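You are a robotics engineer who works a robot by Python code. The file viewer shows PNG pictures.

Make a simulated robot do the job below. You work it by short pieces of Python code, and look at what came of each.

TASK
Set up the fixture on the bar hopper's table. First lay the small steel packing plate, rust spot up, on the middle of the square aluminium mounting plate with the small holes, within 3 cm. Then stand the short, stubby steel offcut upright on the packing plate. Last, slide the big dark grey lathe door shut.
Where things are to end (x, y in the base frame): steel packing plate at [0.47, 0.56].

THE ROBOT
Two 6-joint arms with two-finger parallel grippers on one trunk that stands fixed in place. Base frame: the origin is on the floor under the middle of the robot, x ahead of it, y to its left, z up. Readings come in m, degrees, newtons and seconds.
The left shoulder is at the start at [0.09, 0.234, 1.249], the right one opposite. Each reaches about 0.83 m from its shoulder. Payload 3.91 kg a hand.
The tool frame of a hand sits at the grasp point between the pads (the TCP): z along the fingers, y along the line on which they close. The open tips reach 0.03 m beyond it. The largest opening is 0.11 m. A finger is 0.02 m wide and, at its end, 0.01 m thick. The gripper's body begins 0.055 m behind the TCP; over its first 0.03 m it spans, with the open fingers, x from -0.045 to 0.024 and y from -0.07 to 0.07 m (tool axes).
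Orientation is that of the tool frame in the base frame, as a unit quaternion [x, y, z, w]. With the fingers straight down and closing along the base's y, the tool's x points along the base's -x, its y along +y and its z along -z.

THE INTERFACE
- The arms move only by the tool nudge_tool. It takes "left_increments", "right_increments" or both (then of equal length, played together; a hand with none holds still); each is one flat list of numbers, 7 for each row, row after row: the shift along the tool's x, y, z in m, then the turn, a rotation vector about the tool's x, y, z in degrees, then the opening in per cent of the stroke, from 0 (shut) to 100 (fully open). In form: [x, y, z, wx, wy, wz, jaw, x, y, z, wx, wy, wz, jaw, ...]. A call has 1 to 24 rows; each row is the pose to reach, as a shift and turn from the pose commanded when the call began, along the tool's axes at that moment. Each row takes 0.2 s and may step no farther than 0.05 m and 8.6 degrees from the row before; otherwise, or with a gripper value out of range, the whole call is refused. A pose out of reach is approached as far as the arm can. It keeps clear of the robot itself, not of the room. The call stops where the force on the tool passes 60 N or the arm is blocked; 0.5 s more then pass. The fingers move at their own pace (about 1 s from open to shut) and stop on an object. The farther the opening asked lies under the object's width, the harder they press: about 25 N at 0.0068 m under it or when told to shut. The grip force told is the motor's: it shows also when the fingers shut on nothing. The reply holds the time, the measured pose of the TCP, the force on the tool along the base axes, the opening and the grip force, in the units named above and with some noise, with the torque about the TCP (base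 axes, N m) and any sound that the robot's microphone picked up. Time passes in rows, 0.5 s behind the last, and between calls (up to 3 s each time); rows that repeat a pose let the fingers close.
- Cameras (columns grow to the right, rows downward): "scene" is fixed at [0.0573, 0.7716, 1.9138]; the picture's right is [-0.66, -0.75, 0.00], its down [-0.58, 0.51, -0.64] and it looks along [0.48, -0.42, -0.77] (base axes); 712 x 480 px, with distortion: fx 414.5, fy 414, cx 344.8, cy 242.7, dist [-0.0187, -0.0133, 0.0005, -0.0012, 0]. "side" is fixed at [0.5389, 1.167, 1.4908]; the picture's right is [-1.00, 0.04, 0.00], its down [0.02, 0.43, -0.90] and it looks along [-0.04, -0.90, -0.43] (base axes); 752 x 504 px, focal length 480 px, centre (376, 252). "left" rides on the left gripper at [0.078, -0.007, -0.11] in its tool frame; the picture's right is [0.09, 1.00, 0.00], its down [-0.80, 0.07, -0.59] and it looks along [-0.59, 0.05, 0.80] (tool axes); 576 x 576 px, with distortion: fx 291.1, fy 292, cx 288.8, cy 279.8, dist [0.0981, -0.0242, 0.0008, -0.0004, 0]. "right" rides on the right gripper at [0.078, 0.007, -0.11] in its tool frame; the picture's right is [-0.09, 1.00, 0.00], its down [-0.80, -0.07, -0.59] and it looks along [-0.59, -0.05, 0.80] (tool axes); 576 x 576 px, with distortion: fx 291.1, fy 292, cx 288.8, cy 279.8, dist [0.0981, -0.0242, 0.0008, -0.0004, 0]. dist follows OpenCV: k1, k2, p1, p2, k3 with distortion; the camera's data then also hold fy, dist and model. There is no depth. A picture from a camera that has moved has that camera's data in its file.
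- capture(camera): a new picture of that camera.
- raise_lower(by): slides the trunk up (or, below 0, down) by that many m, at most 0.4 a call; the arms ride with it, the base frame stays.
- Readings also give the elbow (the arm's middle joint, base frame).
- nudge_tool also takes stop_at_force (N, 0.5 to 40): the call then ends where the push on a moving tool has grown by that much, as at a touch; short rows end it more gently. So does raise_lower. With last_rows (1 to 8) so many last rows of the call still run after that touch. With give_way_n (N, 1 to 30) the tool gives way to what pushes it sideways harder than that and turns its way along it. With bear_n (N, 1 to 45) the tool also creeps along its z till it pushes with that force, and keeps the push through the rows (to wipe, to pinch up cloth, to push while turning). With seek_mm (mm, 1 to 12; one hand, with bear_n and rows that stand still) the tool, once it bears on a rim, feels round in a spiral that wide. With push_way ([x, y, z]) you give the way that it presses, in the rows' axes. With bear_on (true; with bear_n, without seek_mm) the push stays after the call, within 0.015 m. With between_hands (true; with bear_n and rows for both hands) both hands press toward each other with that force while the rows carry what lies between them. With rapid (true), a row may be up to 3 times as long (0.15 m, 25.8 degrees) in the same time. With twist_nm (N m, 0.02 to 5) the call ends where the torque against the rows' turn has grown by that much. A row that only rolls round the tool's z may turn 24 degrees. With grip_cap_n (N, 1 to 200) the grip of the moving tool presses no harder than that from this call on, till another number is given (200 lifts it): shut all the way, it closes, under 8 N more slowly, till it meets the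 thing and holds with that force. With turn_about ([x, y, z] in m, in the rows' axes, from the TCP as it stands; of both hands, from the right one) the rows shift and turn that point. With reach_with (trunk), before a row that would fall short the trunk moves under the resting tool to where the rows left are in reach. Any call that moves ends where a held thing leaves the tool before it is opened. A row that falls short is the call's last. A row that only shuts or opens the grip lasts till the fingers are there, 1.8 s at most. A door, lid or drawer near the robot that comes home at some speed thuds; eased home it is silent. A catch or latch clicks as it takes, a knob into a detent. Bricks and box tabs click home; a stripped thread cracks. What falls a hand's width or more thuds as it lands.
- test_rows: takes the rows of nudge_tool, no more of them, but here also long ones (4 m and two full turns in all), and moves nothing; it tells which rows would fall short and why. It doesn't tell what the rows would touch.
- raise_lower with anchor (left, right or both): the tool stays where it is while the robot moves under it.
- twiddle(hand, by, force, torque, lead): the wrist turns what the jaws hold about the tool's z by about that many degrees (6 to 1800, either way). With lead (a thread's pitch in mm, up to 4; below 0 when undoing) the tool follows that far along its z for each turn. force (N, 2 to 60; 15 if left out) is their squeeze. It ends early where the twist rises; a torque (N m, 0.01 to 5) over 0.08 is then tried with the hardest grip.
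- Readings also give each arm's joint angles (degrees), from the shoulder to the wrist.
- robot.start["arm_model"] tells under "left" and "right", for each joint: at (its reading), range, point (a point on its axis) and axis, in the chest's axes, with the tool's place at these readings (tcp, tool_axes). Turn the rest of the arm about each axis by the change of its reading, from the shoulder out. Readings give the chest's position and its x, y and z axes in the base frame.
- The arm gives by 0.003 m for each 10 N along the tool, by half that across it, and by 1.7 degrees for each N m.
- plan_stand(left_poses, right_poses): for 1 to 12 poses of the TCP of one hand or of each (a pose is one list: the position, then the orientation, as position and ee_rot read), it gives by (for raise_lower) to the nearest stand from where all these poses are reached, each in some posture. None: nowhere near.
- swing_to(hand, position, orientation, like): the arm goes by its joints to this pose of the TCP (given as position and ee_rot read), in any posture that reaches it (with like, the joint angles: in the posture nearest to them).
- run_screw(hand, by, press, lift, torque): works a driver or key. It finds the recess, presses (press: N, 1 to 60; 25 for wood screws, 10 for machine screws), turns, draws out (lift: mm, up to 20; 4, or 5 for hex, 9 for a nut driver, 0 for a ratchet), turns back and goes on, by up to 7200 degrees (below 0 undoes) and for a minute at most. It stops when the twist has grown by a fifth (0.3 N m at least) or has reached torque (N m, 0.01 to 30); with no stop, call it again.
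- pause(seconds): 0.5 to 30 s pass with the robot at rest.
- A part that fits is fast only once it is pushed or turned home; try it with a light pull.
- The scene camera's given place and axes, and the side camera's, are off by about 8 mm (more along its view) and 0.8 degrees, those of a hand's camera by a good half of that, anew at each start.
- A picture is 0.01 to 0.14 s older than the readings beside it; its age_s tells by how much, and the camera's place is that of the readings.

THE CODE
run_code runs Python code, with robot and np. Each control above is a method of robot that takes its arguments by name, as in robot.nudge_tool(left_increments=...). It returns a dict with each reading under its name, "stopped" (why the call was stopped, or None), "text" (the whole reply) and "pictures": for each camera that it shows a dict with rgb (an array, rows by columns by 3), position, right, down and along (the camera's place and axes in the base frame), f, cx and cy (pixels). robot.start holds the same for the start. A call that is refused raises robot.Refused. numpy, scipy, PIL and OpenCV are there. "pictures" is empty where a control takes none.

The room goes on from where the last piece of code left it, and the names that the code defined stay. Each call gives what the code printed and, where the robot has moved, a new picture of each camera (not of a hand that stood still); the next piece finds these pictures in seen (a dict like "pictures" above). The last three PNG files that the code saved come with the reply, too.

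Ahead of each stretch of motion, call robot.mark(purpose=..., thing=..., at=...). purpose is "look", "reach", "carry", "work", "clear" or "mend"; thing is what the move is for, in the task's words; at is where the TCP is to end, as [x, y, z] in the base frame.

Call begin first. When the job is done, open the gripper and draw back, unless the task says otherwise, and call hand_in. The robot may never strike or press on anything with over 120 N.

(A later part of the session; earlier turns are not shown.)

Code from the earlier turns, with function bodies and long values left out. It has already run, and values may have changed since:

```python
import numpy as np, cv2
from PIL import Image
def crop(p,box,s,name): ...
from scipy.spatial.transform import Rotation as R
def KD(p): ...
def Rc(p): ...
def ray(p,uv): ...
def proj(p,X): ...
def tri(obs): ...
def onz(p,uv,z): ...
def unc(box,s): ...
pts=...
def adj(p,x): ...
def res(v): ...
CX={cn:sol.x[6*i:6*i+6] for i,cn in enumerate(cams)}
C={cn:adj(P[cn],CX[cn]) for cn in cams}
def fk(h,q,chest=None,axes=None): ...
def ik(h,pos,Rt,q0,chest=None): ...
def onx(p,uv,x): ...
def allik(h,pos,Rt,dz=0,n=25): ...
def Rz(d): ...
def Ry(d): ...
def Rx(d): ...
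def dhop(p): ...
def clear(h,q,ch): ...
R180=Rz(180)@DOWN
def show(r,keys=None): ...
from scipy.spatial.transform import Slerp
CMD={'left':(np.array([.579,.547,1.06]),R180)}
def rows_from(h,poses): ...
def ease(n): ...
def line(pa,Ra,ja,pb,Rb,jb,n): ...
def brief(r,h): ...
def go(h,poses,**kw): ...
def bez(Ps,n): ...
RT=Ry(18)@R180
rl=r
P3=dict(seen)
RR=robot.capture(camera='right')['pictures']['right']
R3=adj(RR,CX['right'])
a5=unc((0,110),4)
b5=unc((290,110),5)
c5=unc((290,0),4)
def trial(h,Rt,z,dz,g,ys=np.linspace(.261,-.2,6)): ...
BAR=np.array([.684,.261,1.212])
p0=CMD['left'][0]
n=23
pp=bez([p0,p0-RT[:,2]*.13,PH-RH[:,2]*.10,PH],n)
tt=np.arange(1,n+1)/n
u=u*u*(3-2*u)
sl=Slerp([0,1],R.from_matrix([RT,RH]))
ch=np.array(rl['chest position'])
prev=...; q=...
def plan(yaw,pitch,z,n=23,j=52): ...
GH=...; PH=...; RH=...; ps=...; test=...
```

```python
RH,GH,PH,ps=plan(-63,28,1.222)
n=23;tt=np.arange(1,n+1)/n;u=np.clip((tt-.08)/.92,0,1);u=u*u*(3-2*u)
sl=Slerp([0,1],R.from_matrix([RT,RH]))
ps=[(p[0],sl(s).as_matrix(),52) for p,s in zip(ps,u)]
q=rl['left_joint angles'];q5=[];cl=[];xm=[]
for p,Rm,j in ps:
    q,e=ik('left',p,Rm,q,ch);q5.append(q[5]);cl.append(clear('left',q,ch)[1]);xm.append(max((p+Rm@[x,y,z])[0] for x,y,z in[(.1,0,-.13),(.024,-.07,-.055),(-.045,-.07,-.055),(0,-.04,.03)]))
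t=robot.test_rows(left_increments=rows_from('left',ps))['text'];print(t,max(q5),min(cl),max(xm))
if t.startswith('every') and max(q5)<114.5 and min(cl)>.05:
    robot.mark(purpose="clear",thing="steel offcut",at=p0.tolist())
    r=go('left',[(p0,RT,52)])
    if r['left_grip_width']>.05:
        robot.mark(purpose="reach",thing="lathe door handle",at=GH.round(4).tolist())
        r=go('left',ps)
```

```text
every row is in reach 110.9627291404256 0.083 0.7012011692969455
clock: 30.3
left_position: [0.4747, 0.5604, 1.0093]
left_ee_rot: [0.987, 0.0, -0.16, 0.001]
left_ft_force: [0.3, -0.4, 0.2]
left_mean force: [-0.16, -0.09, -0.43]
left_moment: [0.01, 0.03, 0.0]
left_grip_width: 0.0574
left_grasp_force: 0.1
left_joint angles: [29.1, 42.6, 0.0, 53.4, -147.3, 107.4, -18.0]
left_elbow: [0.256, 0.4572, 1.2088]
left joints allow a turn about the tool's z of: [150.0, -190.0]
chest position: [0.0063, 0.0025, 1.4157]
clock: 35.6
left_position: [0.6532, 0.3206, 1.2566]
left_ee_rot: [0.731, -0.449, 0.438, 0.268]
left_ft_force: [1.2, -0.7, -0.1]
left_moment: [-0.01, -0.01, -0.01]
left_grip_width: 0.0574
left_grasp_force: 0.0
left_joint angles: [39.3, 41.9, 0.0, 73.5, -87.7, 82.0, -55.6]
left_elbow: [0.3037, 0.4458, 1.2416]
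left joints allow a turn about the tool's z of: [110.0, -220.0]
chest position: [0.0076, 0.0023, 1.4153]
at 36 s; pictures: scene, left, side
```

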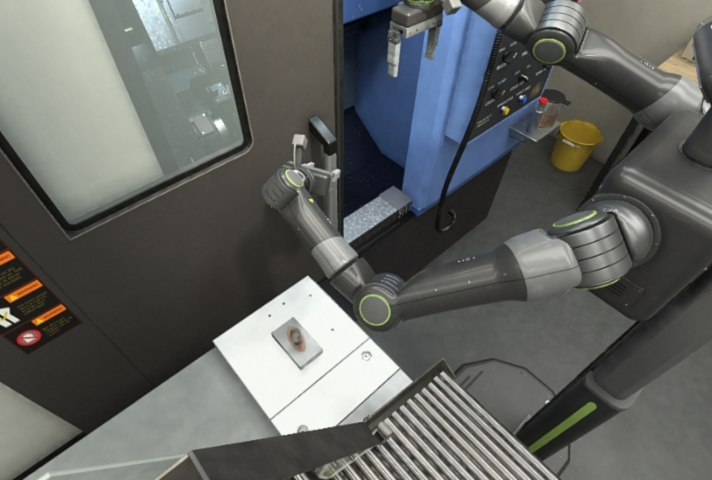

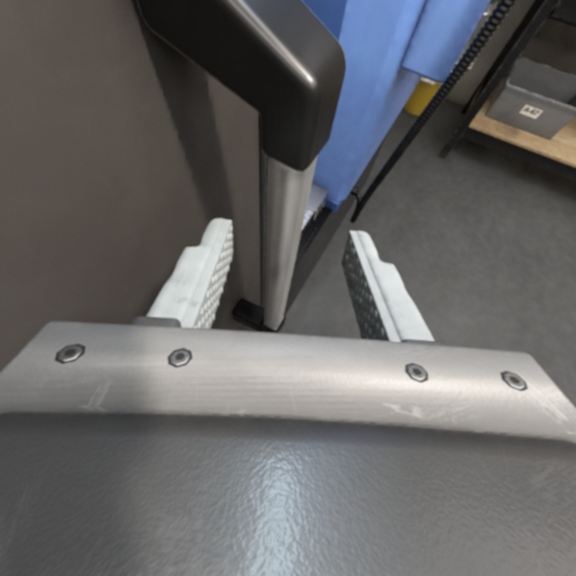

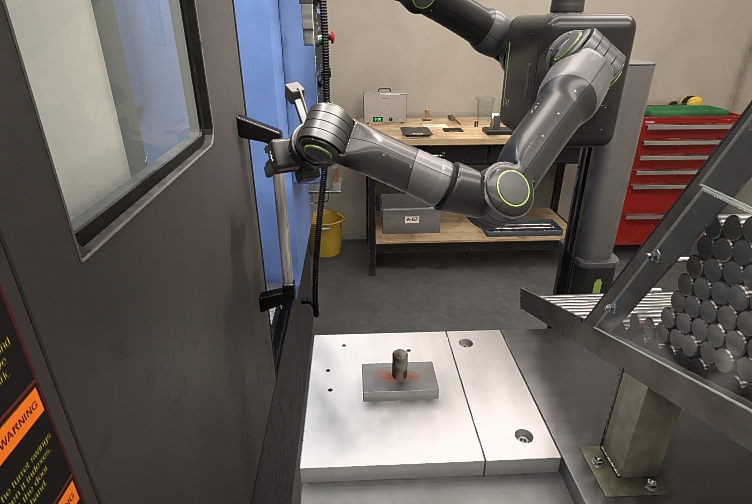

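```python
P4=dict(seen);L4=adj(P4['left'],CX['left'])
print(proj(L4,[[.684,.261,z] for z in (1.266,1.222,1.1,.9785)]))
print(onz(L4,(260,200),1.222),onz(L4,(309,205),1.222),onz(L4,(285,202),1.222))
print(tri([(L4,(290,151)),(C['side'],pts['ht']['side']),(C['scene'],pts['ht']['scene'])]))
crop(P4['left'],(200,100,400,350),4,'a.png')
print(GH,PH)
```

```text
[[294.04646108 145.89527916]
 [287.33561715 204.78249851]
 [278.23361359 283.59987655]
 [274.02151683 319.62206953]]
[0.70047198 0.26740092 1.222     ] [0.67219276 0.25346276 1.222     ] [0.68635078 0.259909   1.222     ]
(array([0.68418027, 0.26477783, 1.26587313]), [0.0002, 0.0001, 0.0003])
[0.6815949  0.26572027 1.22481683] [0.65353541 0.32079012 1.25767984]
at 36 s; pictures: a.png
```

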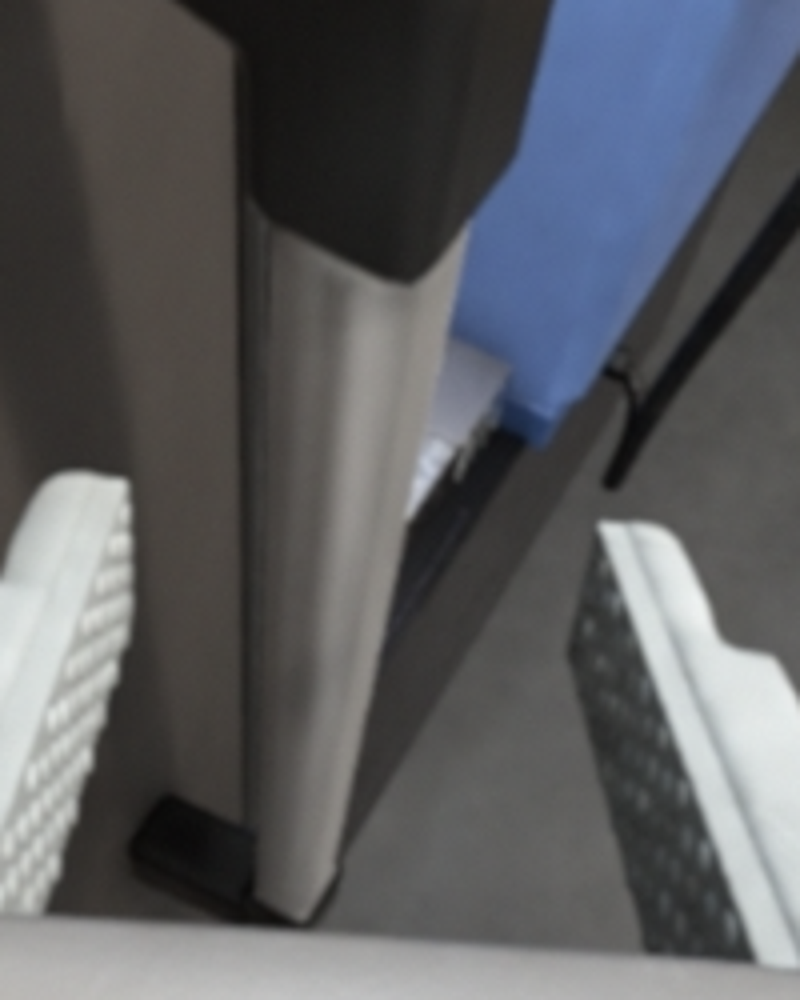

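```python
GH=np.array([.685,.2625,1.22])-RH[:,2]*.007
r=go('left',line(*CMD['left'],52,GH,RH,50,7)+[(GH,RH,0)])
```

```text
clock: 38.5
left_position: [0.6822, 0.2669, 1.2229]
left_ee_rot: [0.729, -0.451, 0.438, 0.271]
left_ft_force: [-0.2, -2.0, 1.0]
left_moment: [-0.1, -0.16, -0.32]
left_grip_width: 0.0305
left_grasp_force: 24.9
left_joint angles: [41.5, 32.9, 0.0, 69.1, -95.7, 80.1, -58.2]
left_elbow: [0.3266, 0.3989, 1.2198]
left joints allow a turn about the tool's z of: [110.0, -230.0]
chest position: [0.0076, 0.0026, 1.4171]
at 39 s; pictures: scene, left, side
```

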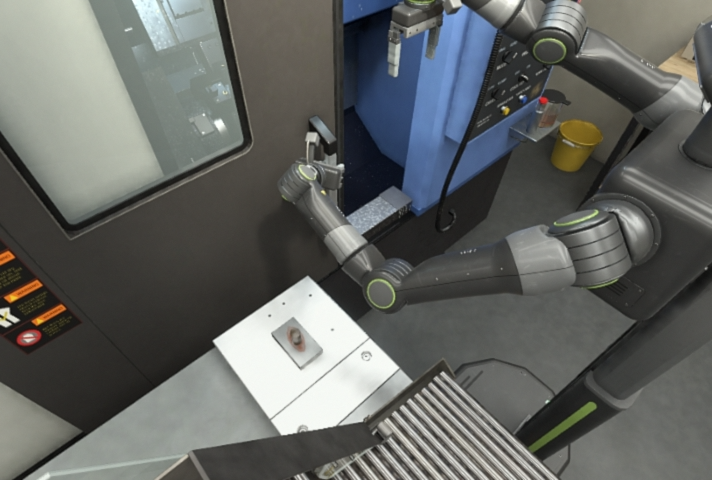

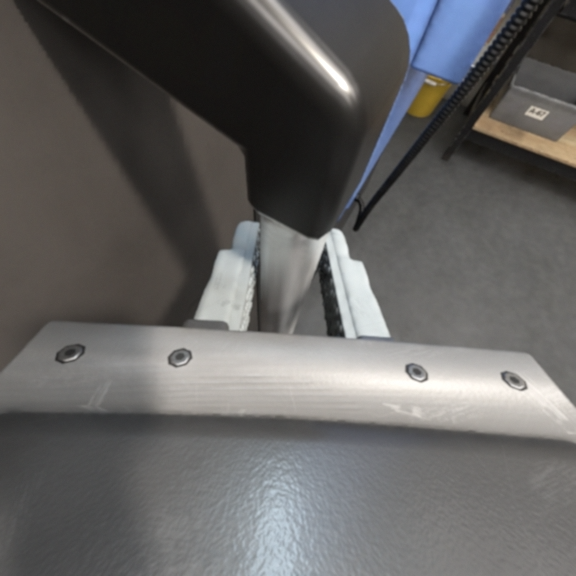

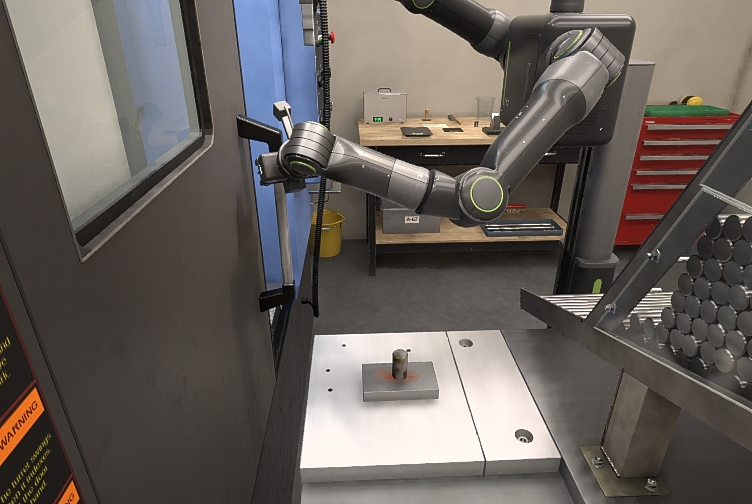

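```python
robot.mark(purpose="work",thing="lathe door",at=(GH+[0,-.435,0]).round(4).tolist())
v=np.minimum(1,np.minimum((np.arange(24)+.5)/5,(24-np.arange(24)-.2)/5));d=np.cumsum(v)/v.sum()*.385
r=go('left',[(GH+[0,-x,0],RH,0) for x in d])
print(r['right_ft_force'])
```

```text
clock: 43.6
left_position: [0.6827, -0.1104, 1.2213]
left_ee_rot: [0.732, -0.449, 0.436, 0.268]
left_ft_force: [2.0, 9.1, 0.3]
left_moment: [0.17, 0.11, -0.29]
left_grip_width: 0.0306
left_grasp_force: 25.1
left_joint angles: [50.5, -12.9, 0.0, 67.7, -143.2, 68.9, -42.2]
left_elbow: [0.3442, 0.1244, 1.2047]
left joints allow a turn about the tool's z of: [130.0, -210.0]
chest position: [0.0085, 0.0024, 1.4162]
[-0.1, -0.6, -0.3]
at 44 s; pictures: scene, left, side
```

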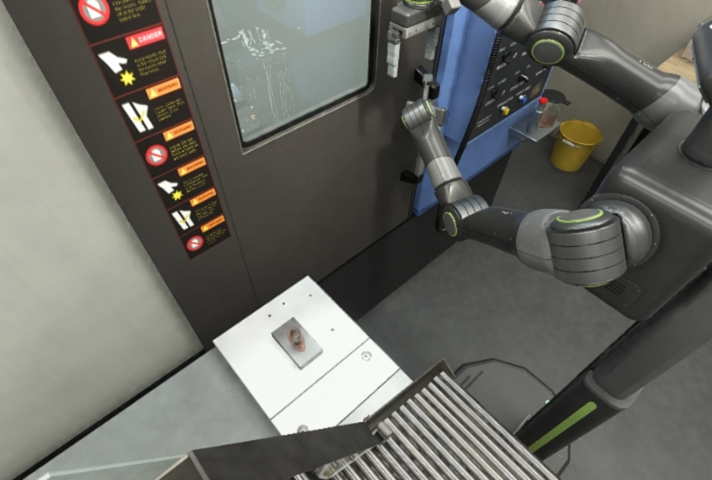

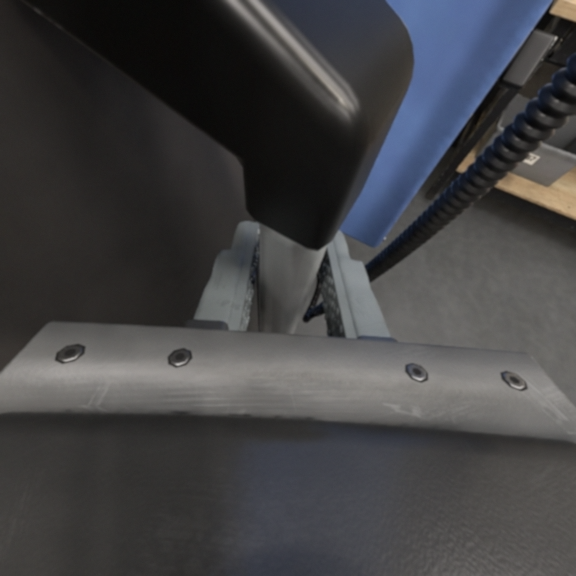

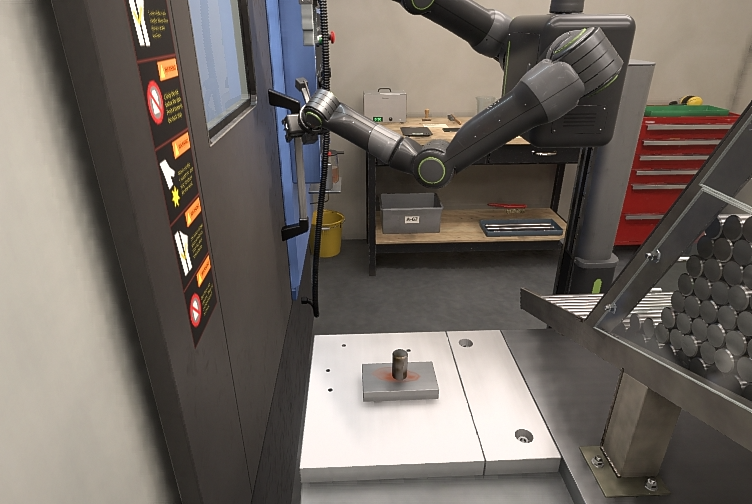

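```python
p1=CMD['left'][0]
r=go('left',[(p1+[0,-x,0],RH,0) for x in np.arange(1,17)*.005],stop_at_force=15)
sc=robot.capture(camera='scene')['pictures']['scene'];sd=robot.capture(camera='side')['pictures']['side']
crop(sc,(370,0,520,250),5,'a.png');crop(sd,(240,0,360,330),4,'b.png')
```

```text
clock: 46.1
left_position: [0.6863, -0.1411, 1.2226]
left_ee_rot: [0.73, -0.452, 0.435, 0.27]
left_ft_force: [5.1, 0.4, 2.0]
left_moment: [0.01, 0.04, -0.22]
left_grip_width: 0.0308
left_grasp_force: 24.9
left_joint angles: [52.9, -14.9, 0.0, 63.0, -144.1, 65.9, -42.5]
left_elbow: [0.3514, 0.1074, 1.2164]
left joints allow a turn about the tool's z of: [130.0, -210.0]
chest position: [0.0091, 0.0004, 1.4151]
heard: thud
stopped in row 9 (left hand): the force on the tool changed by as much as was asked; the commanded pose now lies on the row's line, as far along as the tool got
at 46 s; pictures: scene, left, side, a.png, b.png
```

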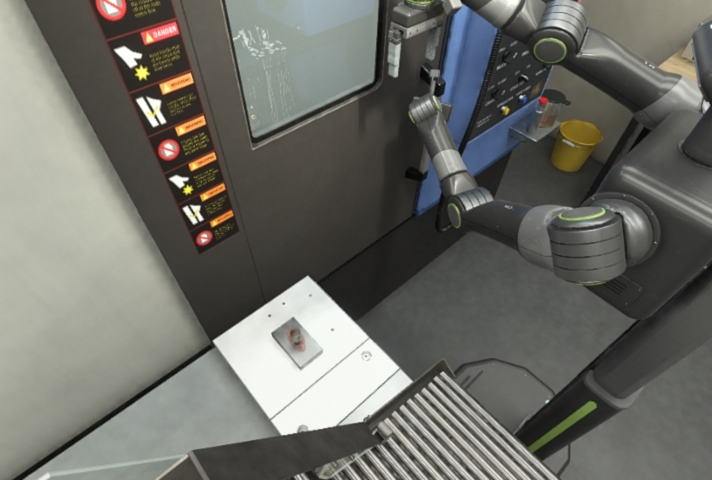

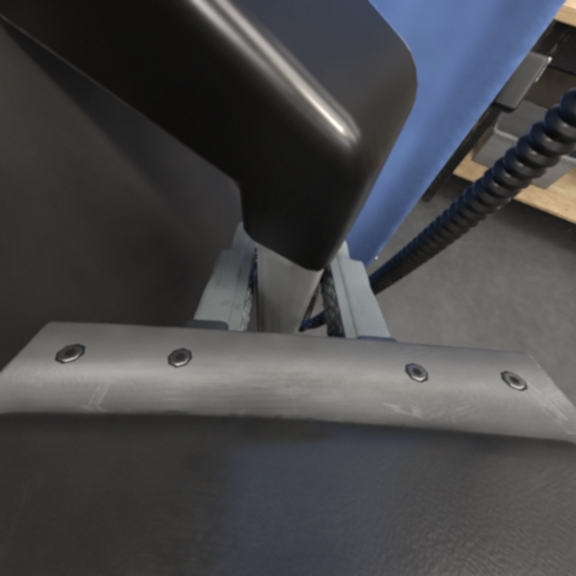

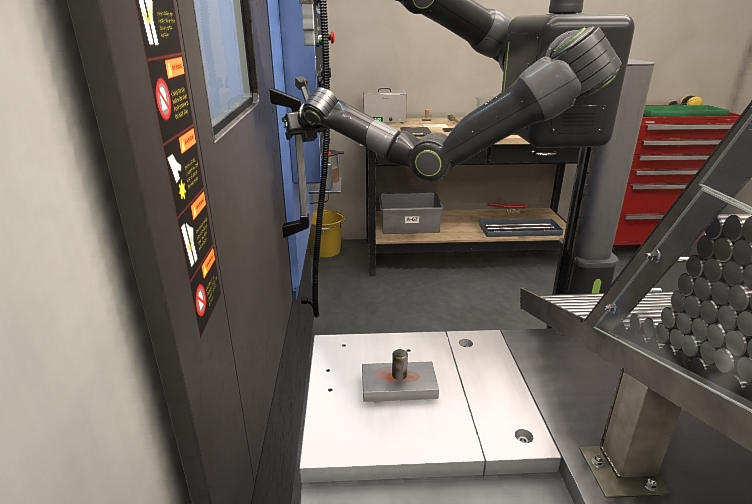

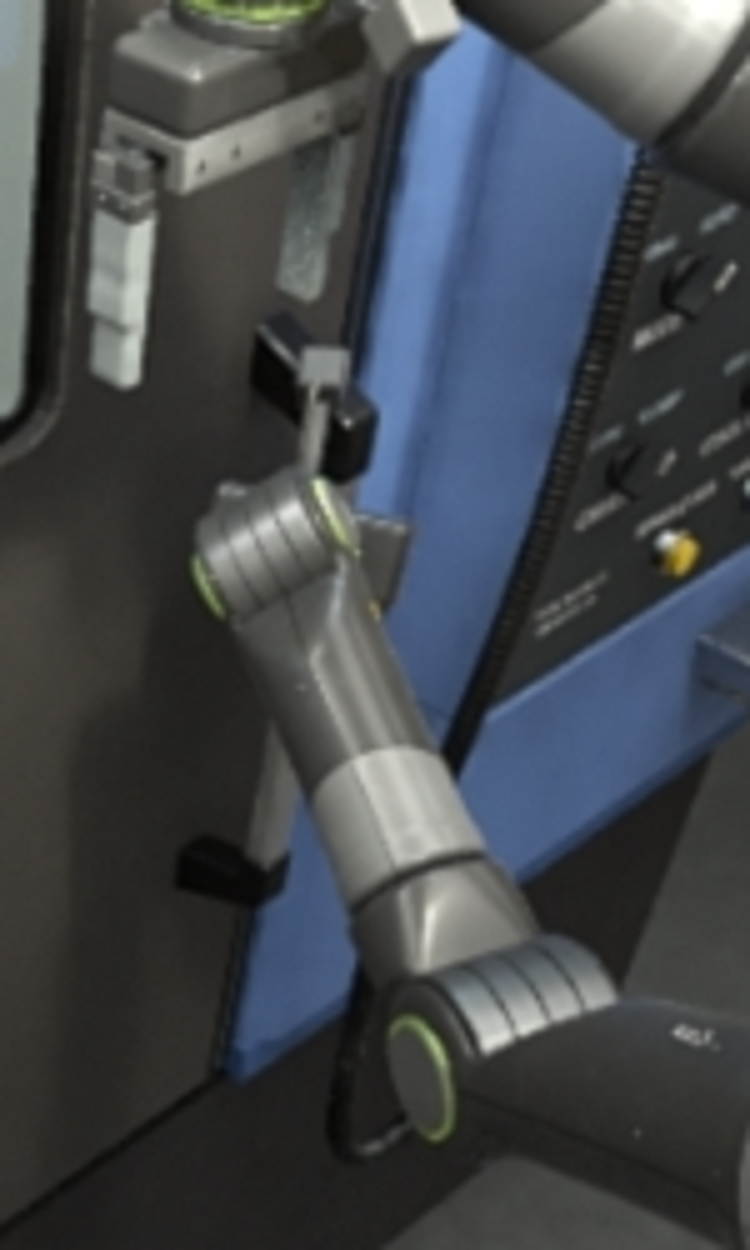

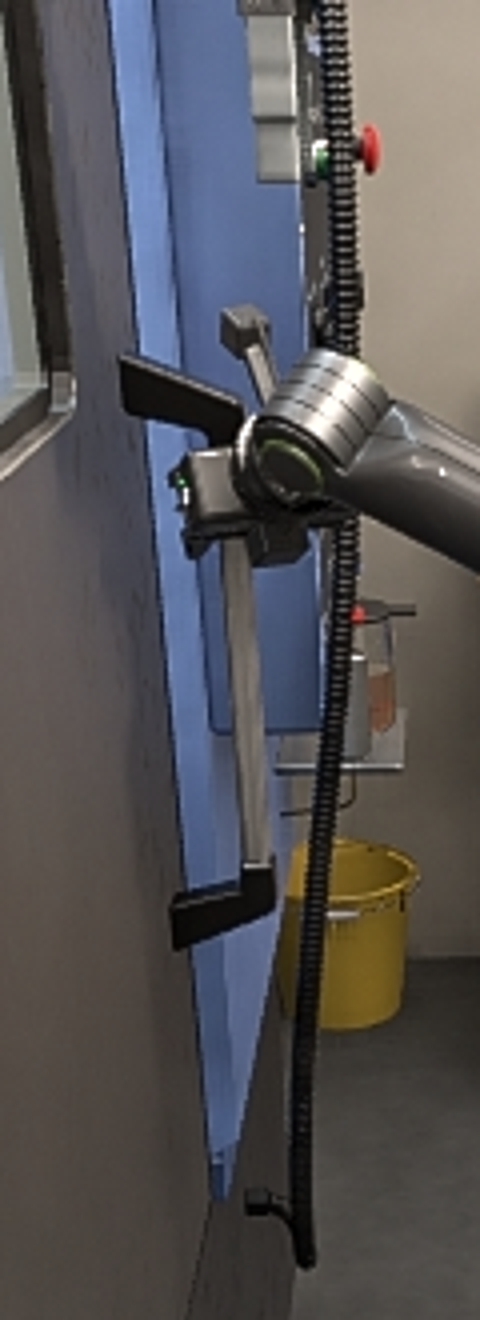

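```python
RR2=robot.capture(camera='right')['pictures']['right'];R5=adj(RR2,CX['right'])
def cropg(p,box,s,name,g=.55):
    im=Image.fromarray((255*(p['rgb']/255.)**g).astype(np.uint8)).crop(box)
    im.resize((im.width*s,im.height*s),Image.BICUBIC).save(name)
cropg(RR2,(0,110,300,400),4,'a.png')
acc=np.mean([robot.capture(camera='scene')['pictures']['scene']['rgb'].astype(float) for _ in range(3)],0)
A=Image.fromarray((255*(acc/255.)**.55).astype(np.uint8)).crop((390,170,440,235)).resize((600,780),Image.BICUBIC)
B=Image.fromarray((255*(P3['scene']['rgb']/255.)**.55).astype(np.uint8)).crop((390,170,440,235)).resize((600,780),Image.BICUBIC)
W=Image.new('RGB',(1200,780));W.paste(A,(0,0));W.paste(B,(600,0));W.save('b.png')
cropg(RR,(290,120,420,340),5,'c.png')
a6=unc((370,0),5)
print(onx(C['scene'],a6(254,330),.748),onx(C['scene'],c5(78,478),.748),onx(C['scene'],a6(214,1075),.75))
```

```text
[ 0.748      -0.12090371  1.33337643] [0.748      0.27426909 1.33344561] [ 0.75       -0.22169276  0.65075947]
at 46 s; pictures: a.png, b.png, c.png
```

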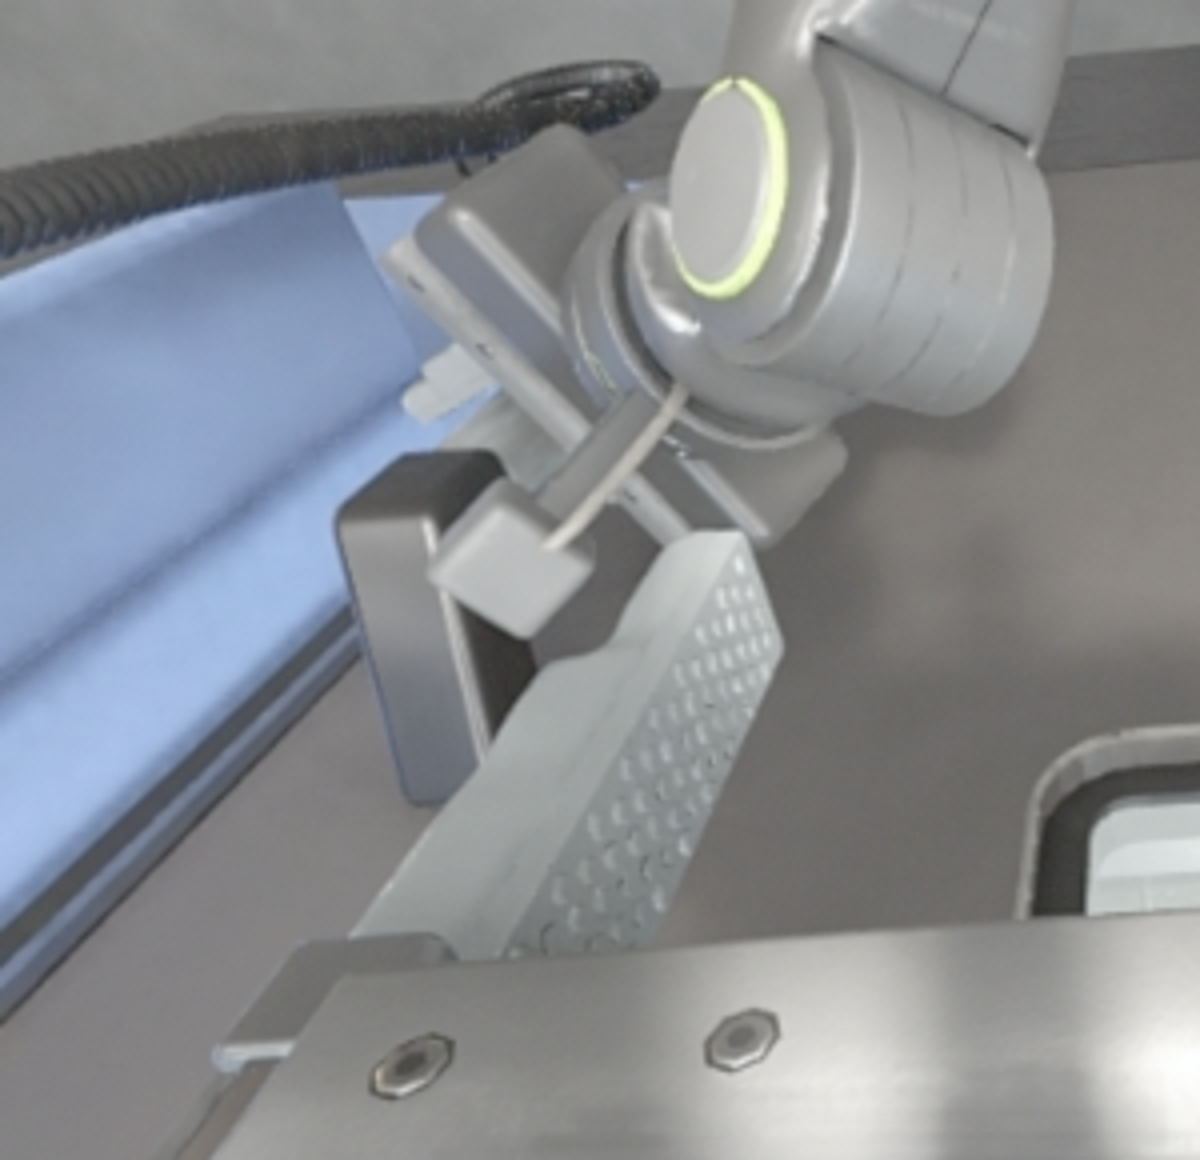

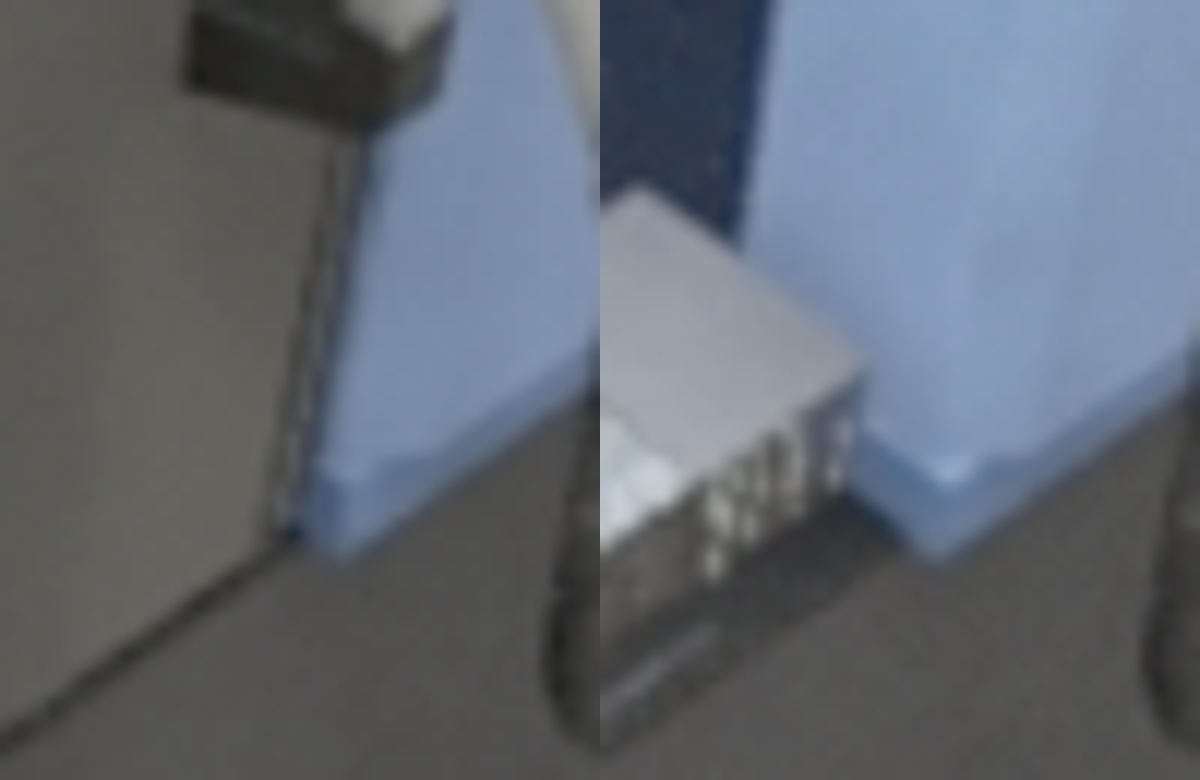

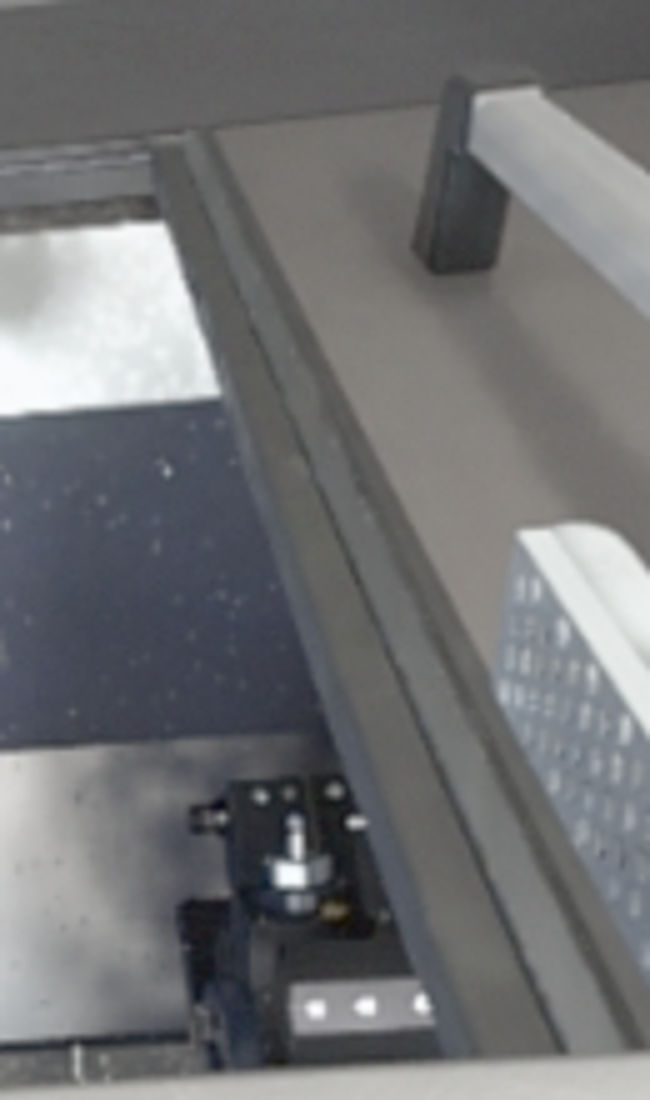

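```python
def vline(obs):
    A=[];b_=[]
    for p,uv,sh in obs:
        o,d=ray(p,uv);o=o+[0,sh,0];nn=np.array([-d[1],d[0]]);nn/=np.linalg.norm(nn);A.append(nn);b_.append(nn@o[:2])
    x=np.linalg.lstsq(np.array(A),np.array(b_),rcond=None)[0];return x.round(4),(np.array(A)@x-b_).round(4)
print('jamb inner edge',vline([(R3,a5(330,935),0),(R3,a5(600,575),0),(R3,a5(765,352),0),(C['scene'],c5(538,135),0),(C['scene'],c5(448,760),0)]))
print('seal front edge (now)',vline([(R5,a5(0,932),0),(R5,a5(345,600),0),(C['scene'],c5(211,20),-.396),(C['scene'],c5(215,600),-.396)]))
c7=unc((290,120),5)
print('seal front edge 2',vline([(R3,c7(470,1035),-.396),(R3,c7(300,600),-.396),(C['scene'],c5(211,20),-.396),(C['scene'],c5(215,600),-.396)]))
```

```text
jamb inner edge (array([ 0.8612, -0.2649]), array([-0.0006,  0.0007, -0.    , -0.0018,  0.0018]))
seal front edge (now) (array([ 0.744 , -0.2253]), array([-0.0009,  0.0009, -0.0016,  0.0016]))
seal front edge 2 (array([ 0.7621, -0.2412]), array([-0.0016,  0.0017, -0.0017,  0.0016]))
at 46 s; pictures: none, as the robot has not moved
```

```python
# door travel from the handle's top bracket in the right camera
print('bracket',onz(R3,b5(993,870),1.335),onz(R3,b5(880,872),1.335),onz(R5,a5(408,803),1.335))
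for sh in (-.396,-.4):
    print('seal',vline([(R5,a5(0,932),0),(R5,a5(345,600),0),(R3,c7(470,1035),sh),(R3,c7(300,600),sh)]))
def enh(p,box,s,name):
    im=np.array(Image.fromarray(p['rgb']).crop(box).resize(((box[2]-box[0])*s,(box[3]-box[1])*s),Image.BICUBIC)).astype(float)
    g=cv2.GaussianBlur(im[...,2],(0,0),2);g=np.clip(128+(g-cv2.GaussianBlur(g,(0,0),14))*10,0,255)
    Image.fromarray(g.astype(np.uint8)).save(name)
enh(RR,(0,110,300,400),4,'a.png');enh(P3['scene'],(290,0,590,290),4,'b.png')
im=Image.blend(Image.fromarray(RR['rgb']),Image.fromarray(RR2['rgb']),.25).crop((0,110,300,400)).resize((1200,1160),Image.BICUBIC);im.save('c.png')
```

```text
bracket [0.74839338 0.27187609 1.335     ] [0.74703588 0.24957469 1.335     ] [ 0.75001    -0.15213412  1.335     ]
seal (array([ 0.7561, -0.2433]), array([-0.0009,  0.0009, -0.0016,  0.0016]))
seal (array([ 0.7583, -0.2465]), array([-0.0009,  0.0009, -0.0016,  0.0016]))
at 46 s; pictures: a.png, b.png, c.png
```

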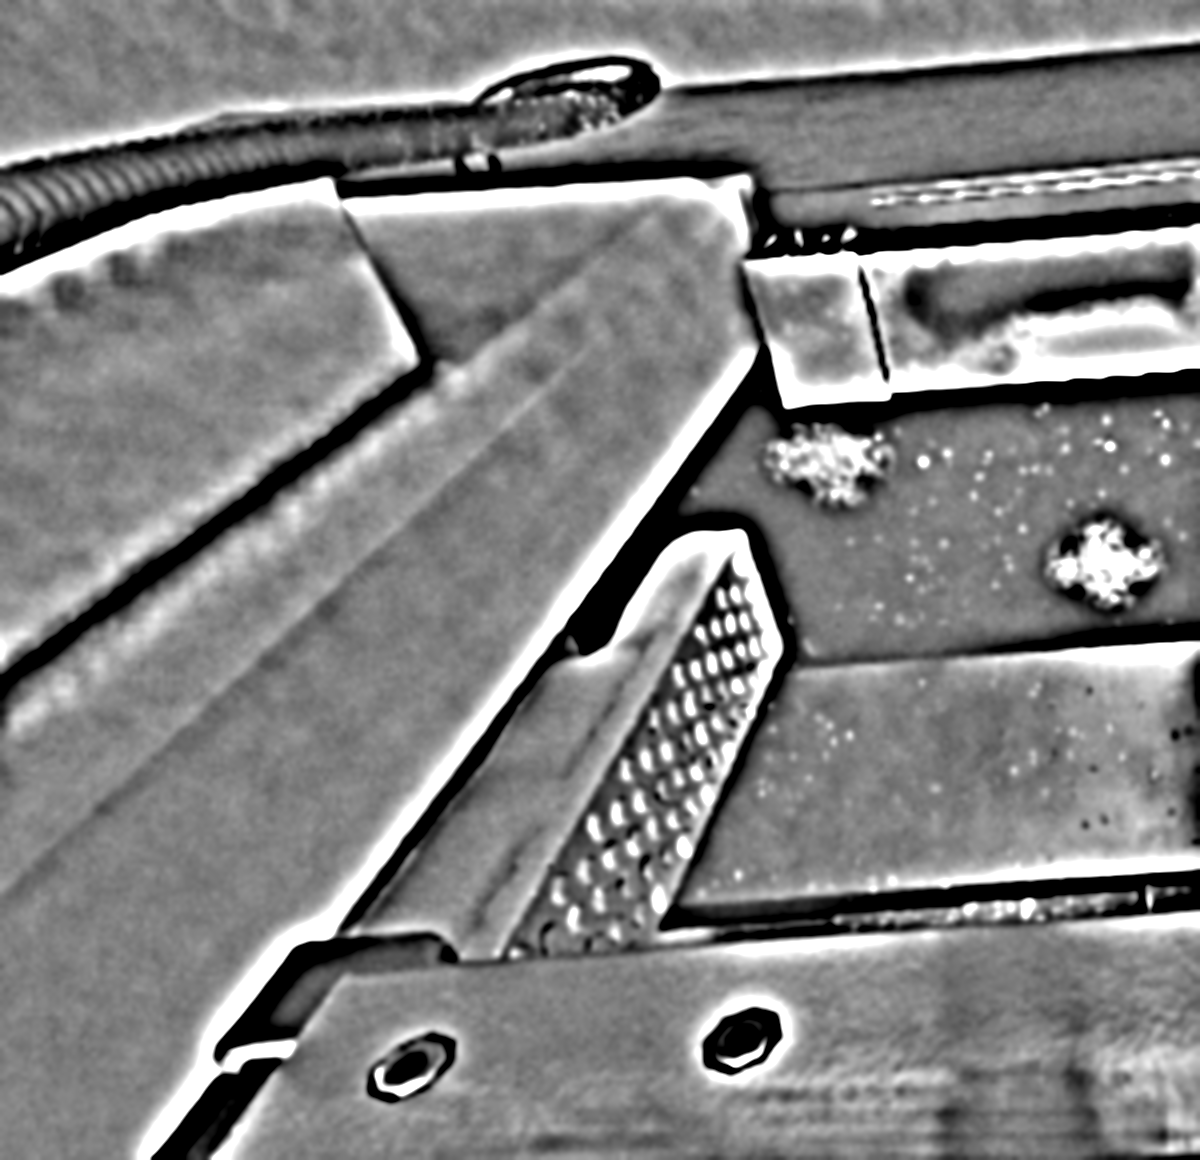

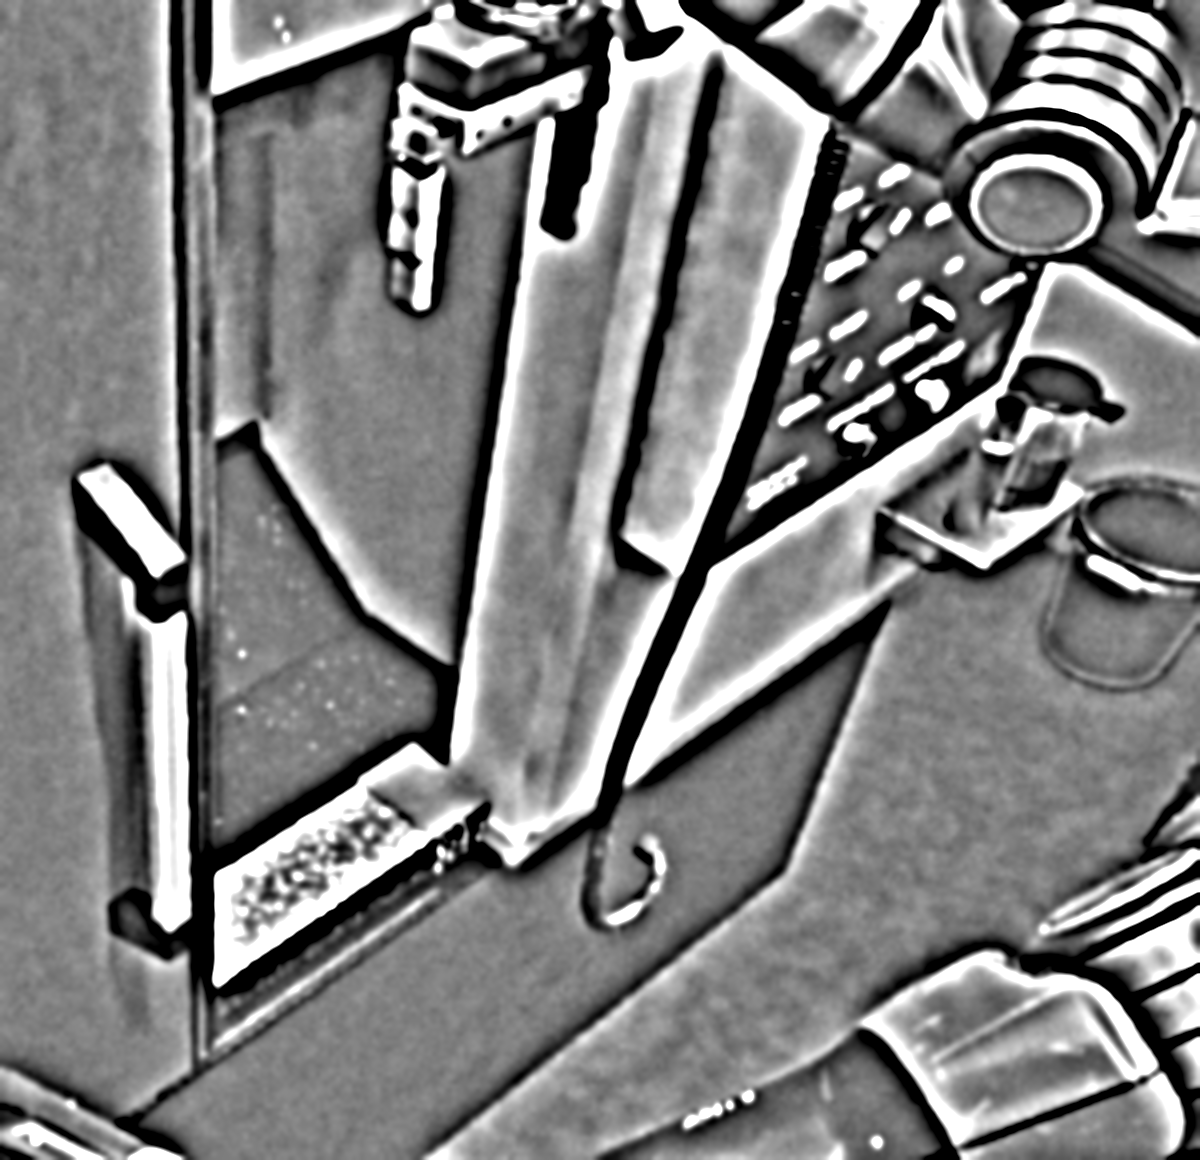

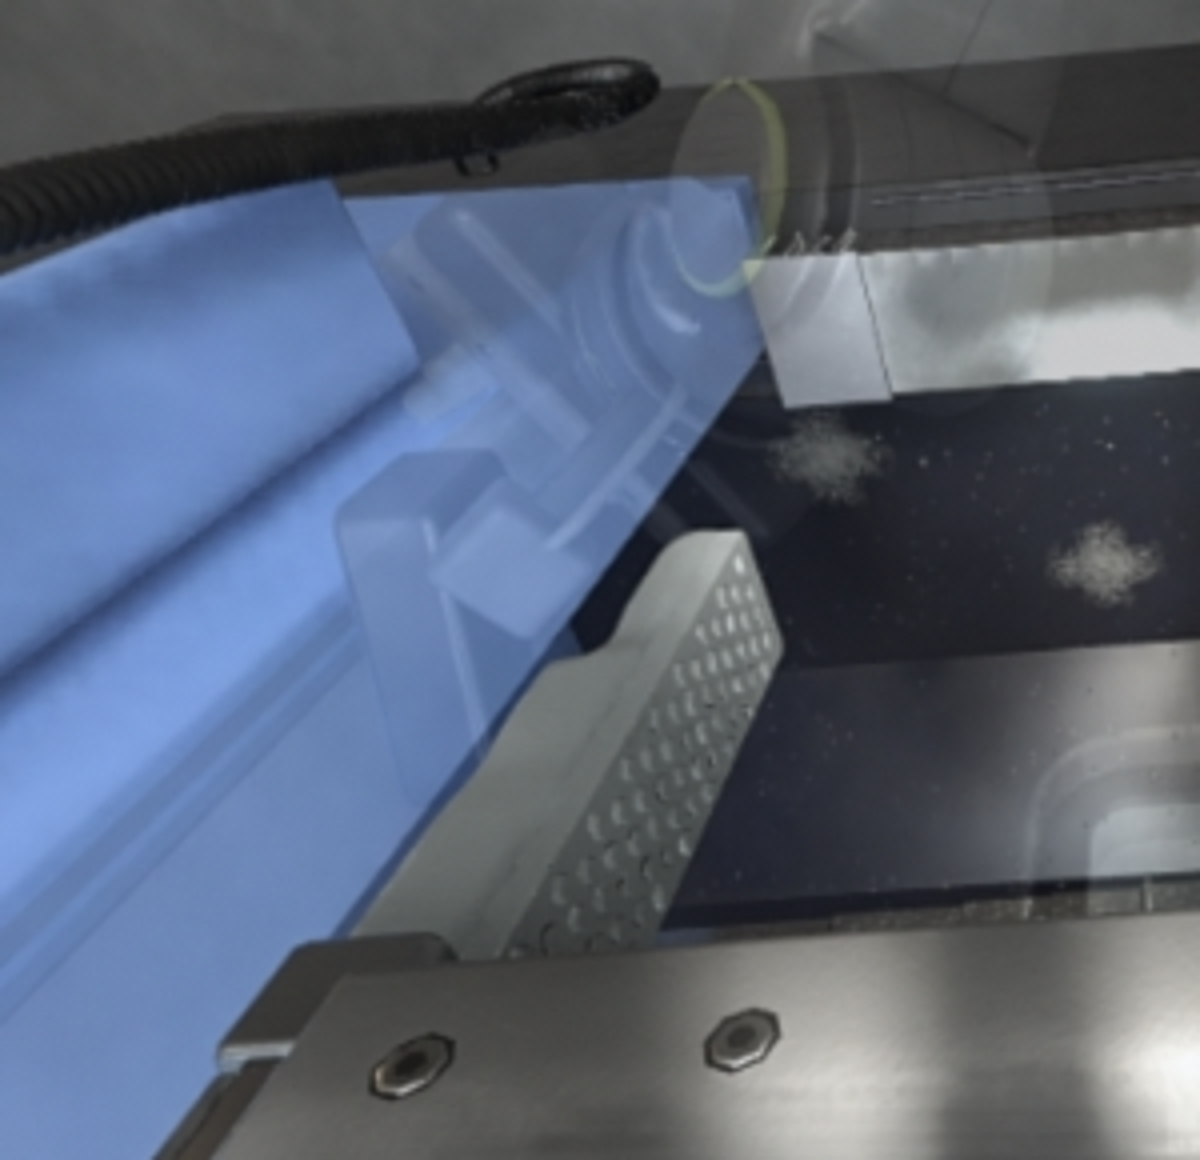

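```python
p2,R2=CMD['left']
hd=R2[:,2]*[1,1,0];hd/=np.linalg.norm(hd)
END=np.array([.59,-.01,1.22])
robot.mark(purpose="clear",thing="lathe door handle",at=END.tolist())
r=go('left',[(p2,R2,52)])
if r['left_grip_width']>.05:
    pp=bez([p2,p2-hd*.07,p2-hd*.11,END],10)
    r=go('left',[(p,R2,52 if np.linalg.norm(p-p2)<.09 else 100) for p in pp])
```

```text
clock: 48.7
left_position: [0.6864, -0.139, 1.2221]
left_ee_rot: [0.734, -0.447, 0.436, 0.267]
left_ft_force: [-0.2, 0.4, -0.1]
left_mean force: [-0.31, -0.11, -0.11]
left_moment: [-0.03, 0.01, -0.02]
left_grip_width: 0.0575
left_grasp_force: 0.1
left_joint angles: [52.8, -14.9, 0.0, 63.2, -144.6, 65.8, -41.9]
left_elbow: [0.3481, 0.1102, 1.2161]
left joints allow a turn about the tool's z of: [130.0, -210.0]
chest position: [0.0081, 0.0007, 1.4142]
clock: 51.7
left_position: [0.5862, -0.0115, 1.2195]
left_ee_rot: [0.733, -0.447, 0.438, 0.267]
left_ft_force: [0.2, 0.9, -0.2]
left_moment: [0.02, 0.02, 0.0]
left_grip_width: 0.1097
left_grasp_force: 0.1
left_joint angles: [32.3, -8.6, 0.0, 101.4, -140.7, 87.3, -37.7]
left_elbow: [0.2795, 0.1654, 1.1301]
left joints allow a turn about the tool's z of: [130.0, -210.0]
chest position: [0.0072, 0.0005, 1.416]
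at 52 s; pictures: scene, left, side
```

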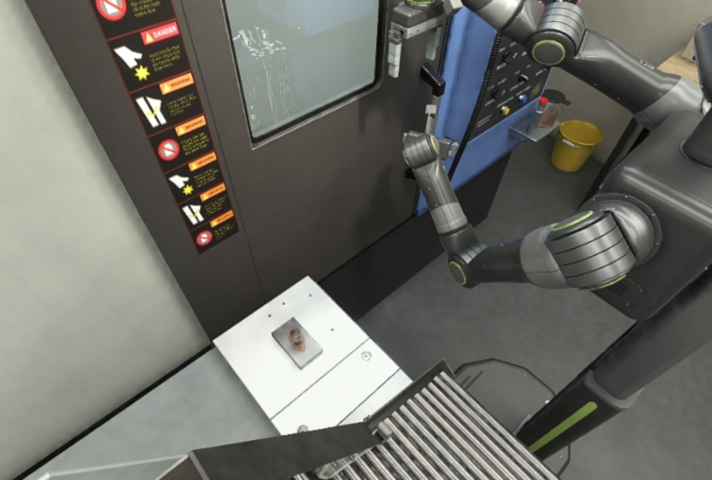

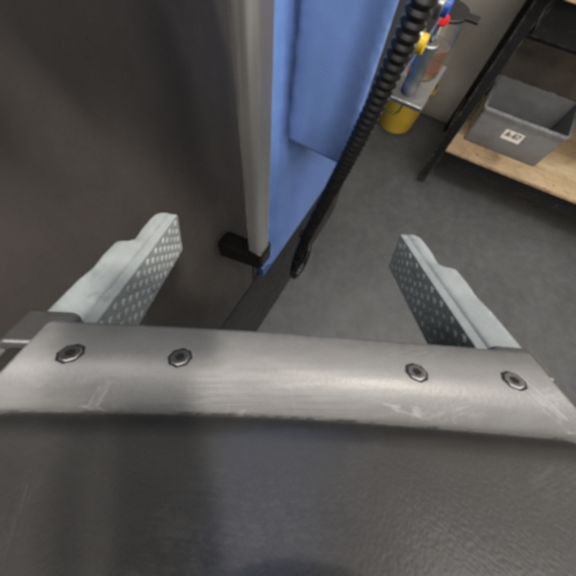

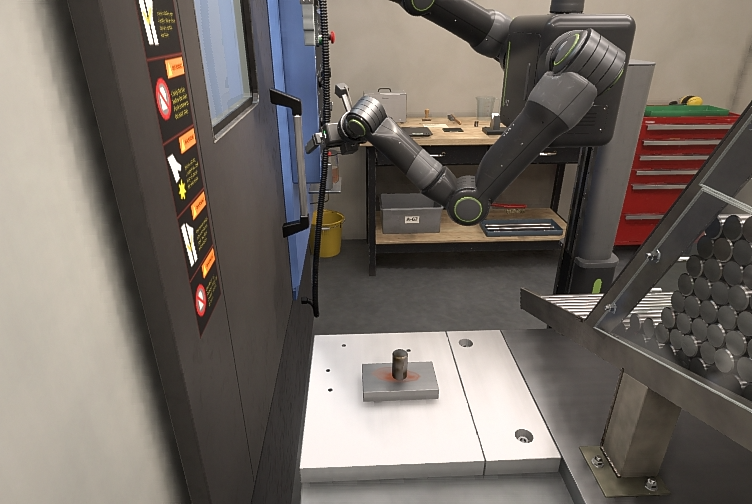

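```python
F=dict(seen)
g=lambda im:cv2.cvtColor(im[20:250,100:260],cv2.COLOR_RGB2GRAY).astype(np.float32)
print('door shift px since release',cv2.phaseCorrelate(g(sc['rgb']),g(F['scene']['rgb'])))
cs=[onz(C['side'],u,.9686) for u in[(362.5,364),(363,391.5),(439,389),(432,361.5)]];print('plate centre',np.mean(cs,0).round(4))
print('offcut top',tri([(C['side'],(400,353)),(C['scene'],(294.5,332))]))
crop(F['side'],(340,330,470,420),8,'a.png')
```

```text
door shift px since release ((0.017244430772606734, 0.0038636323358645086), 0.994445432672898)
plate centre [0.472  0.5593 0.9686]
offcut top (array([0.47190179, 0.55988948, 1.01573196]), [0.0003, 0.0003])
at 52 s; pictures: a.png
```

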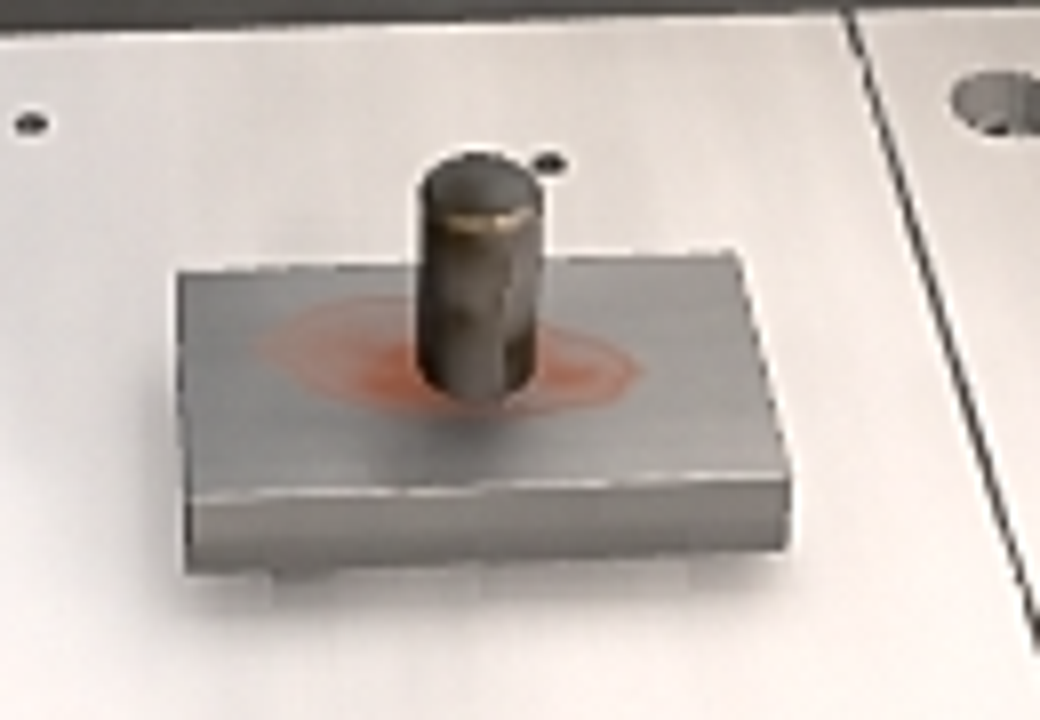

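Request:
hand_in()

```text
Handed in.
```

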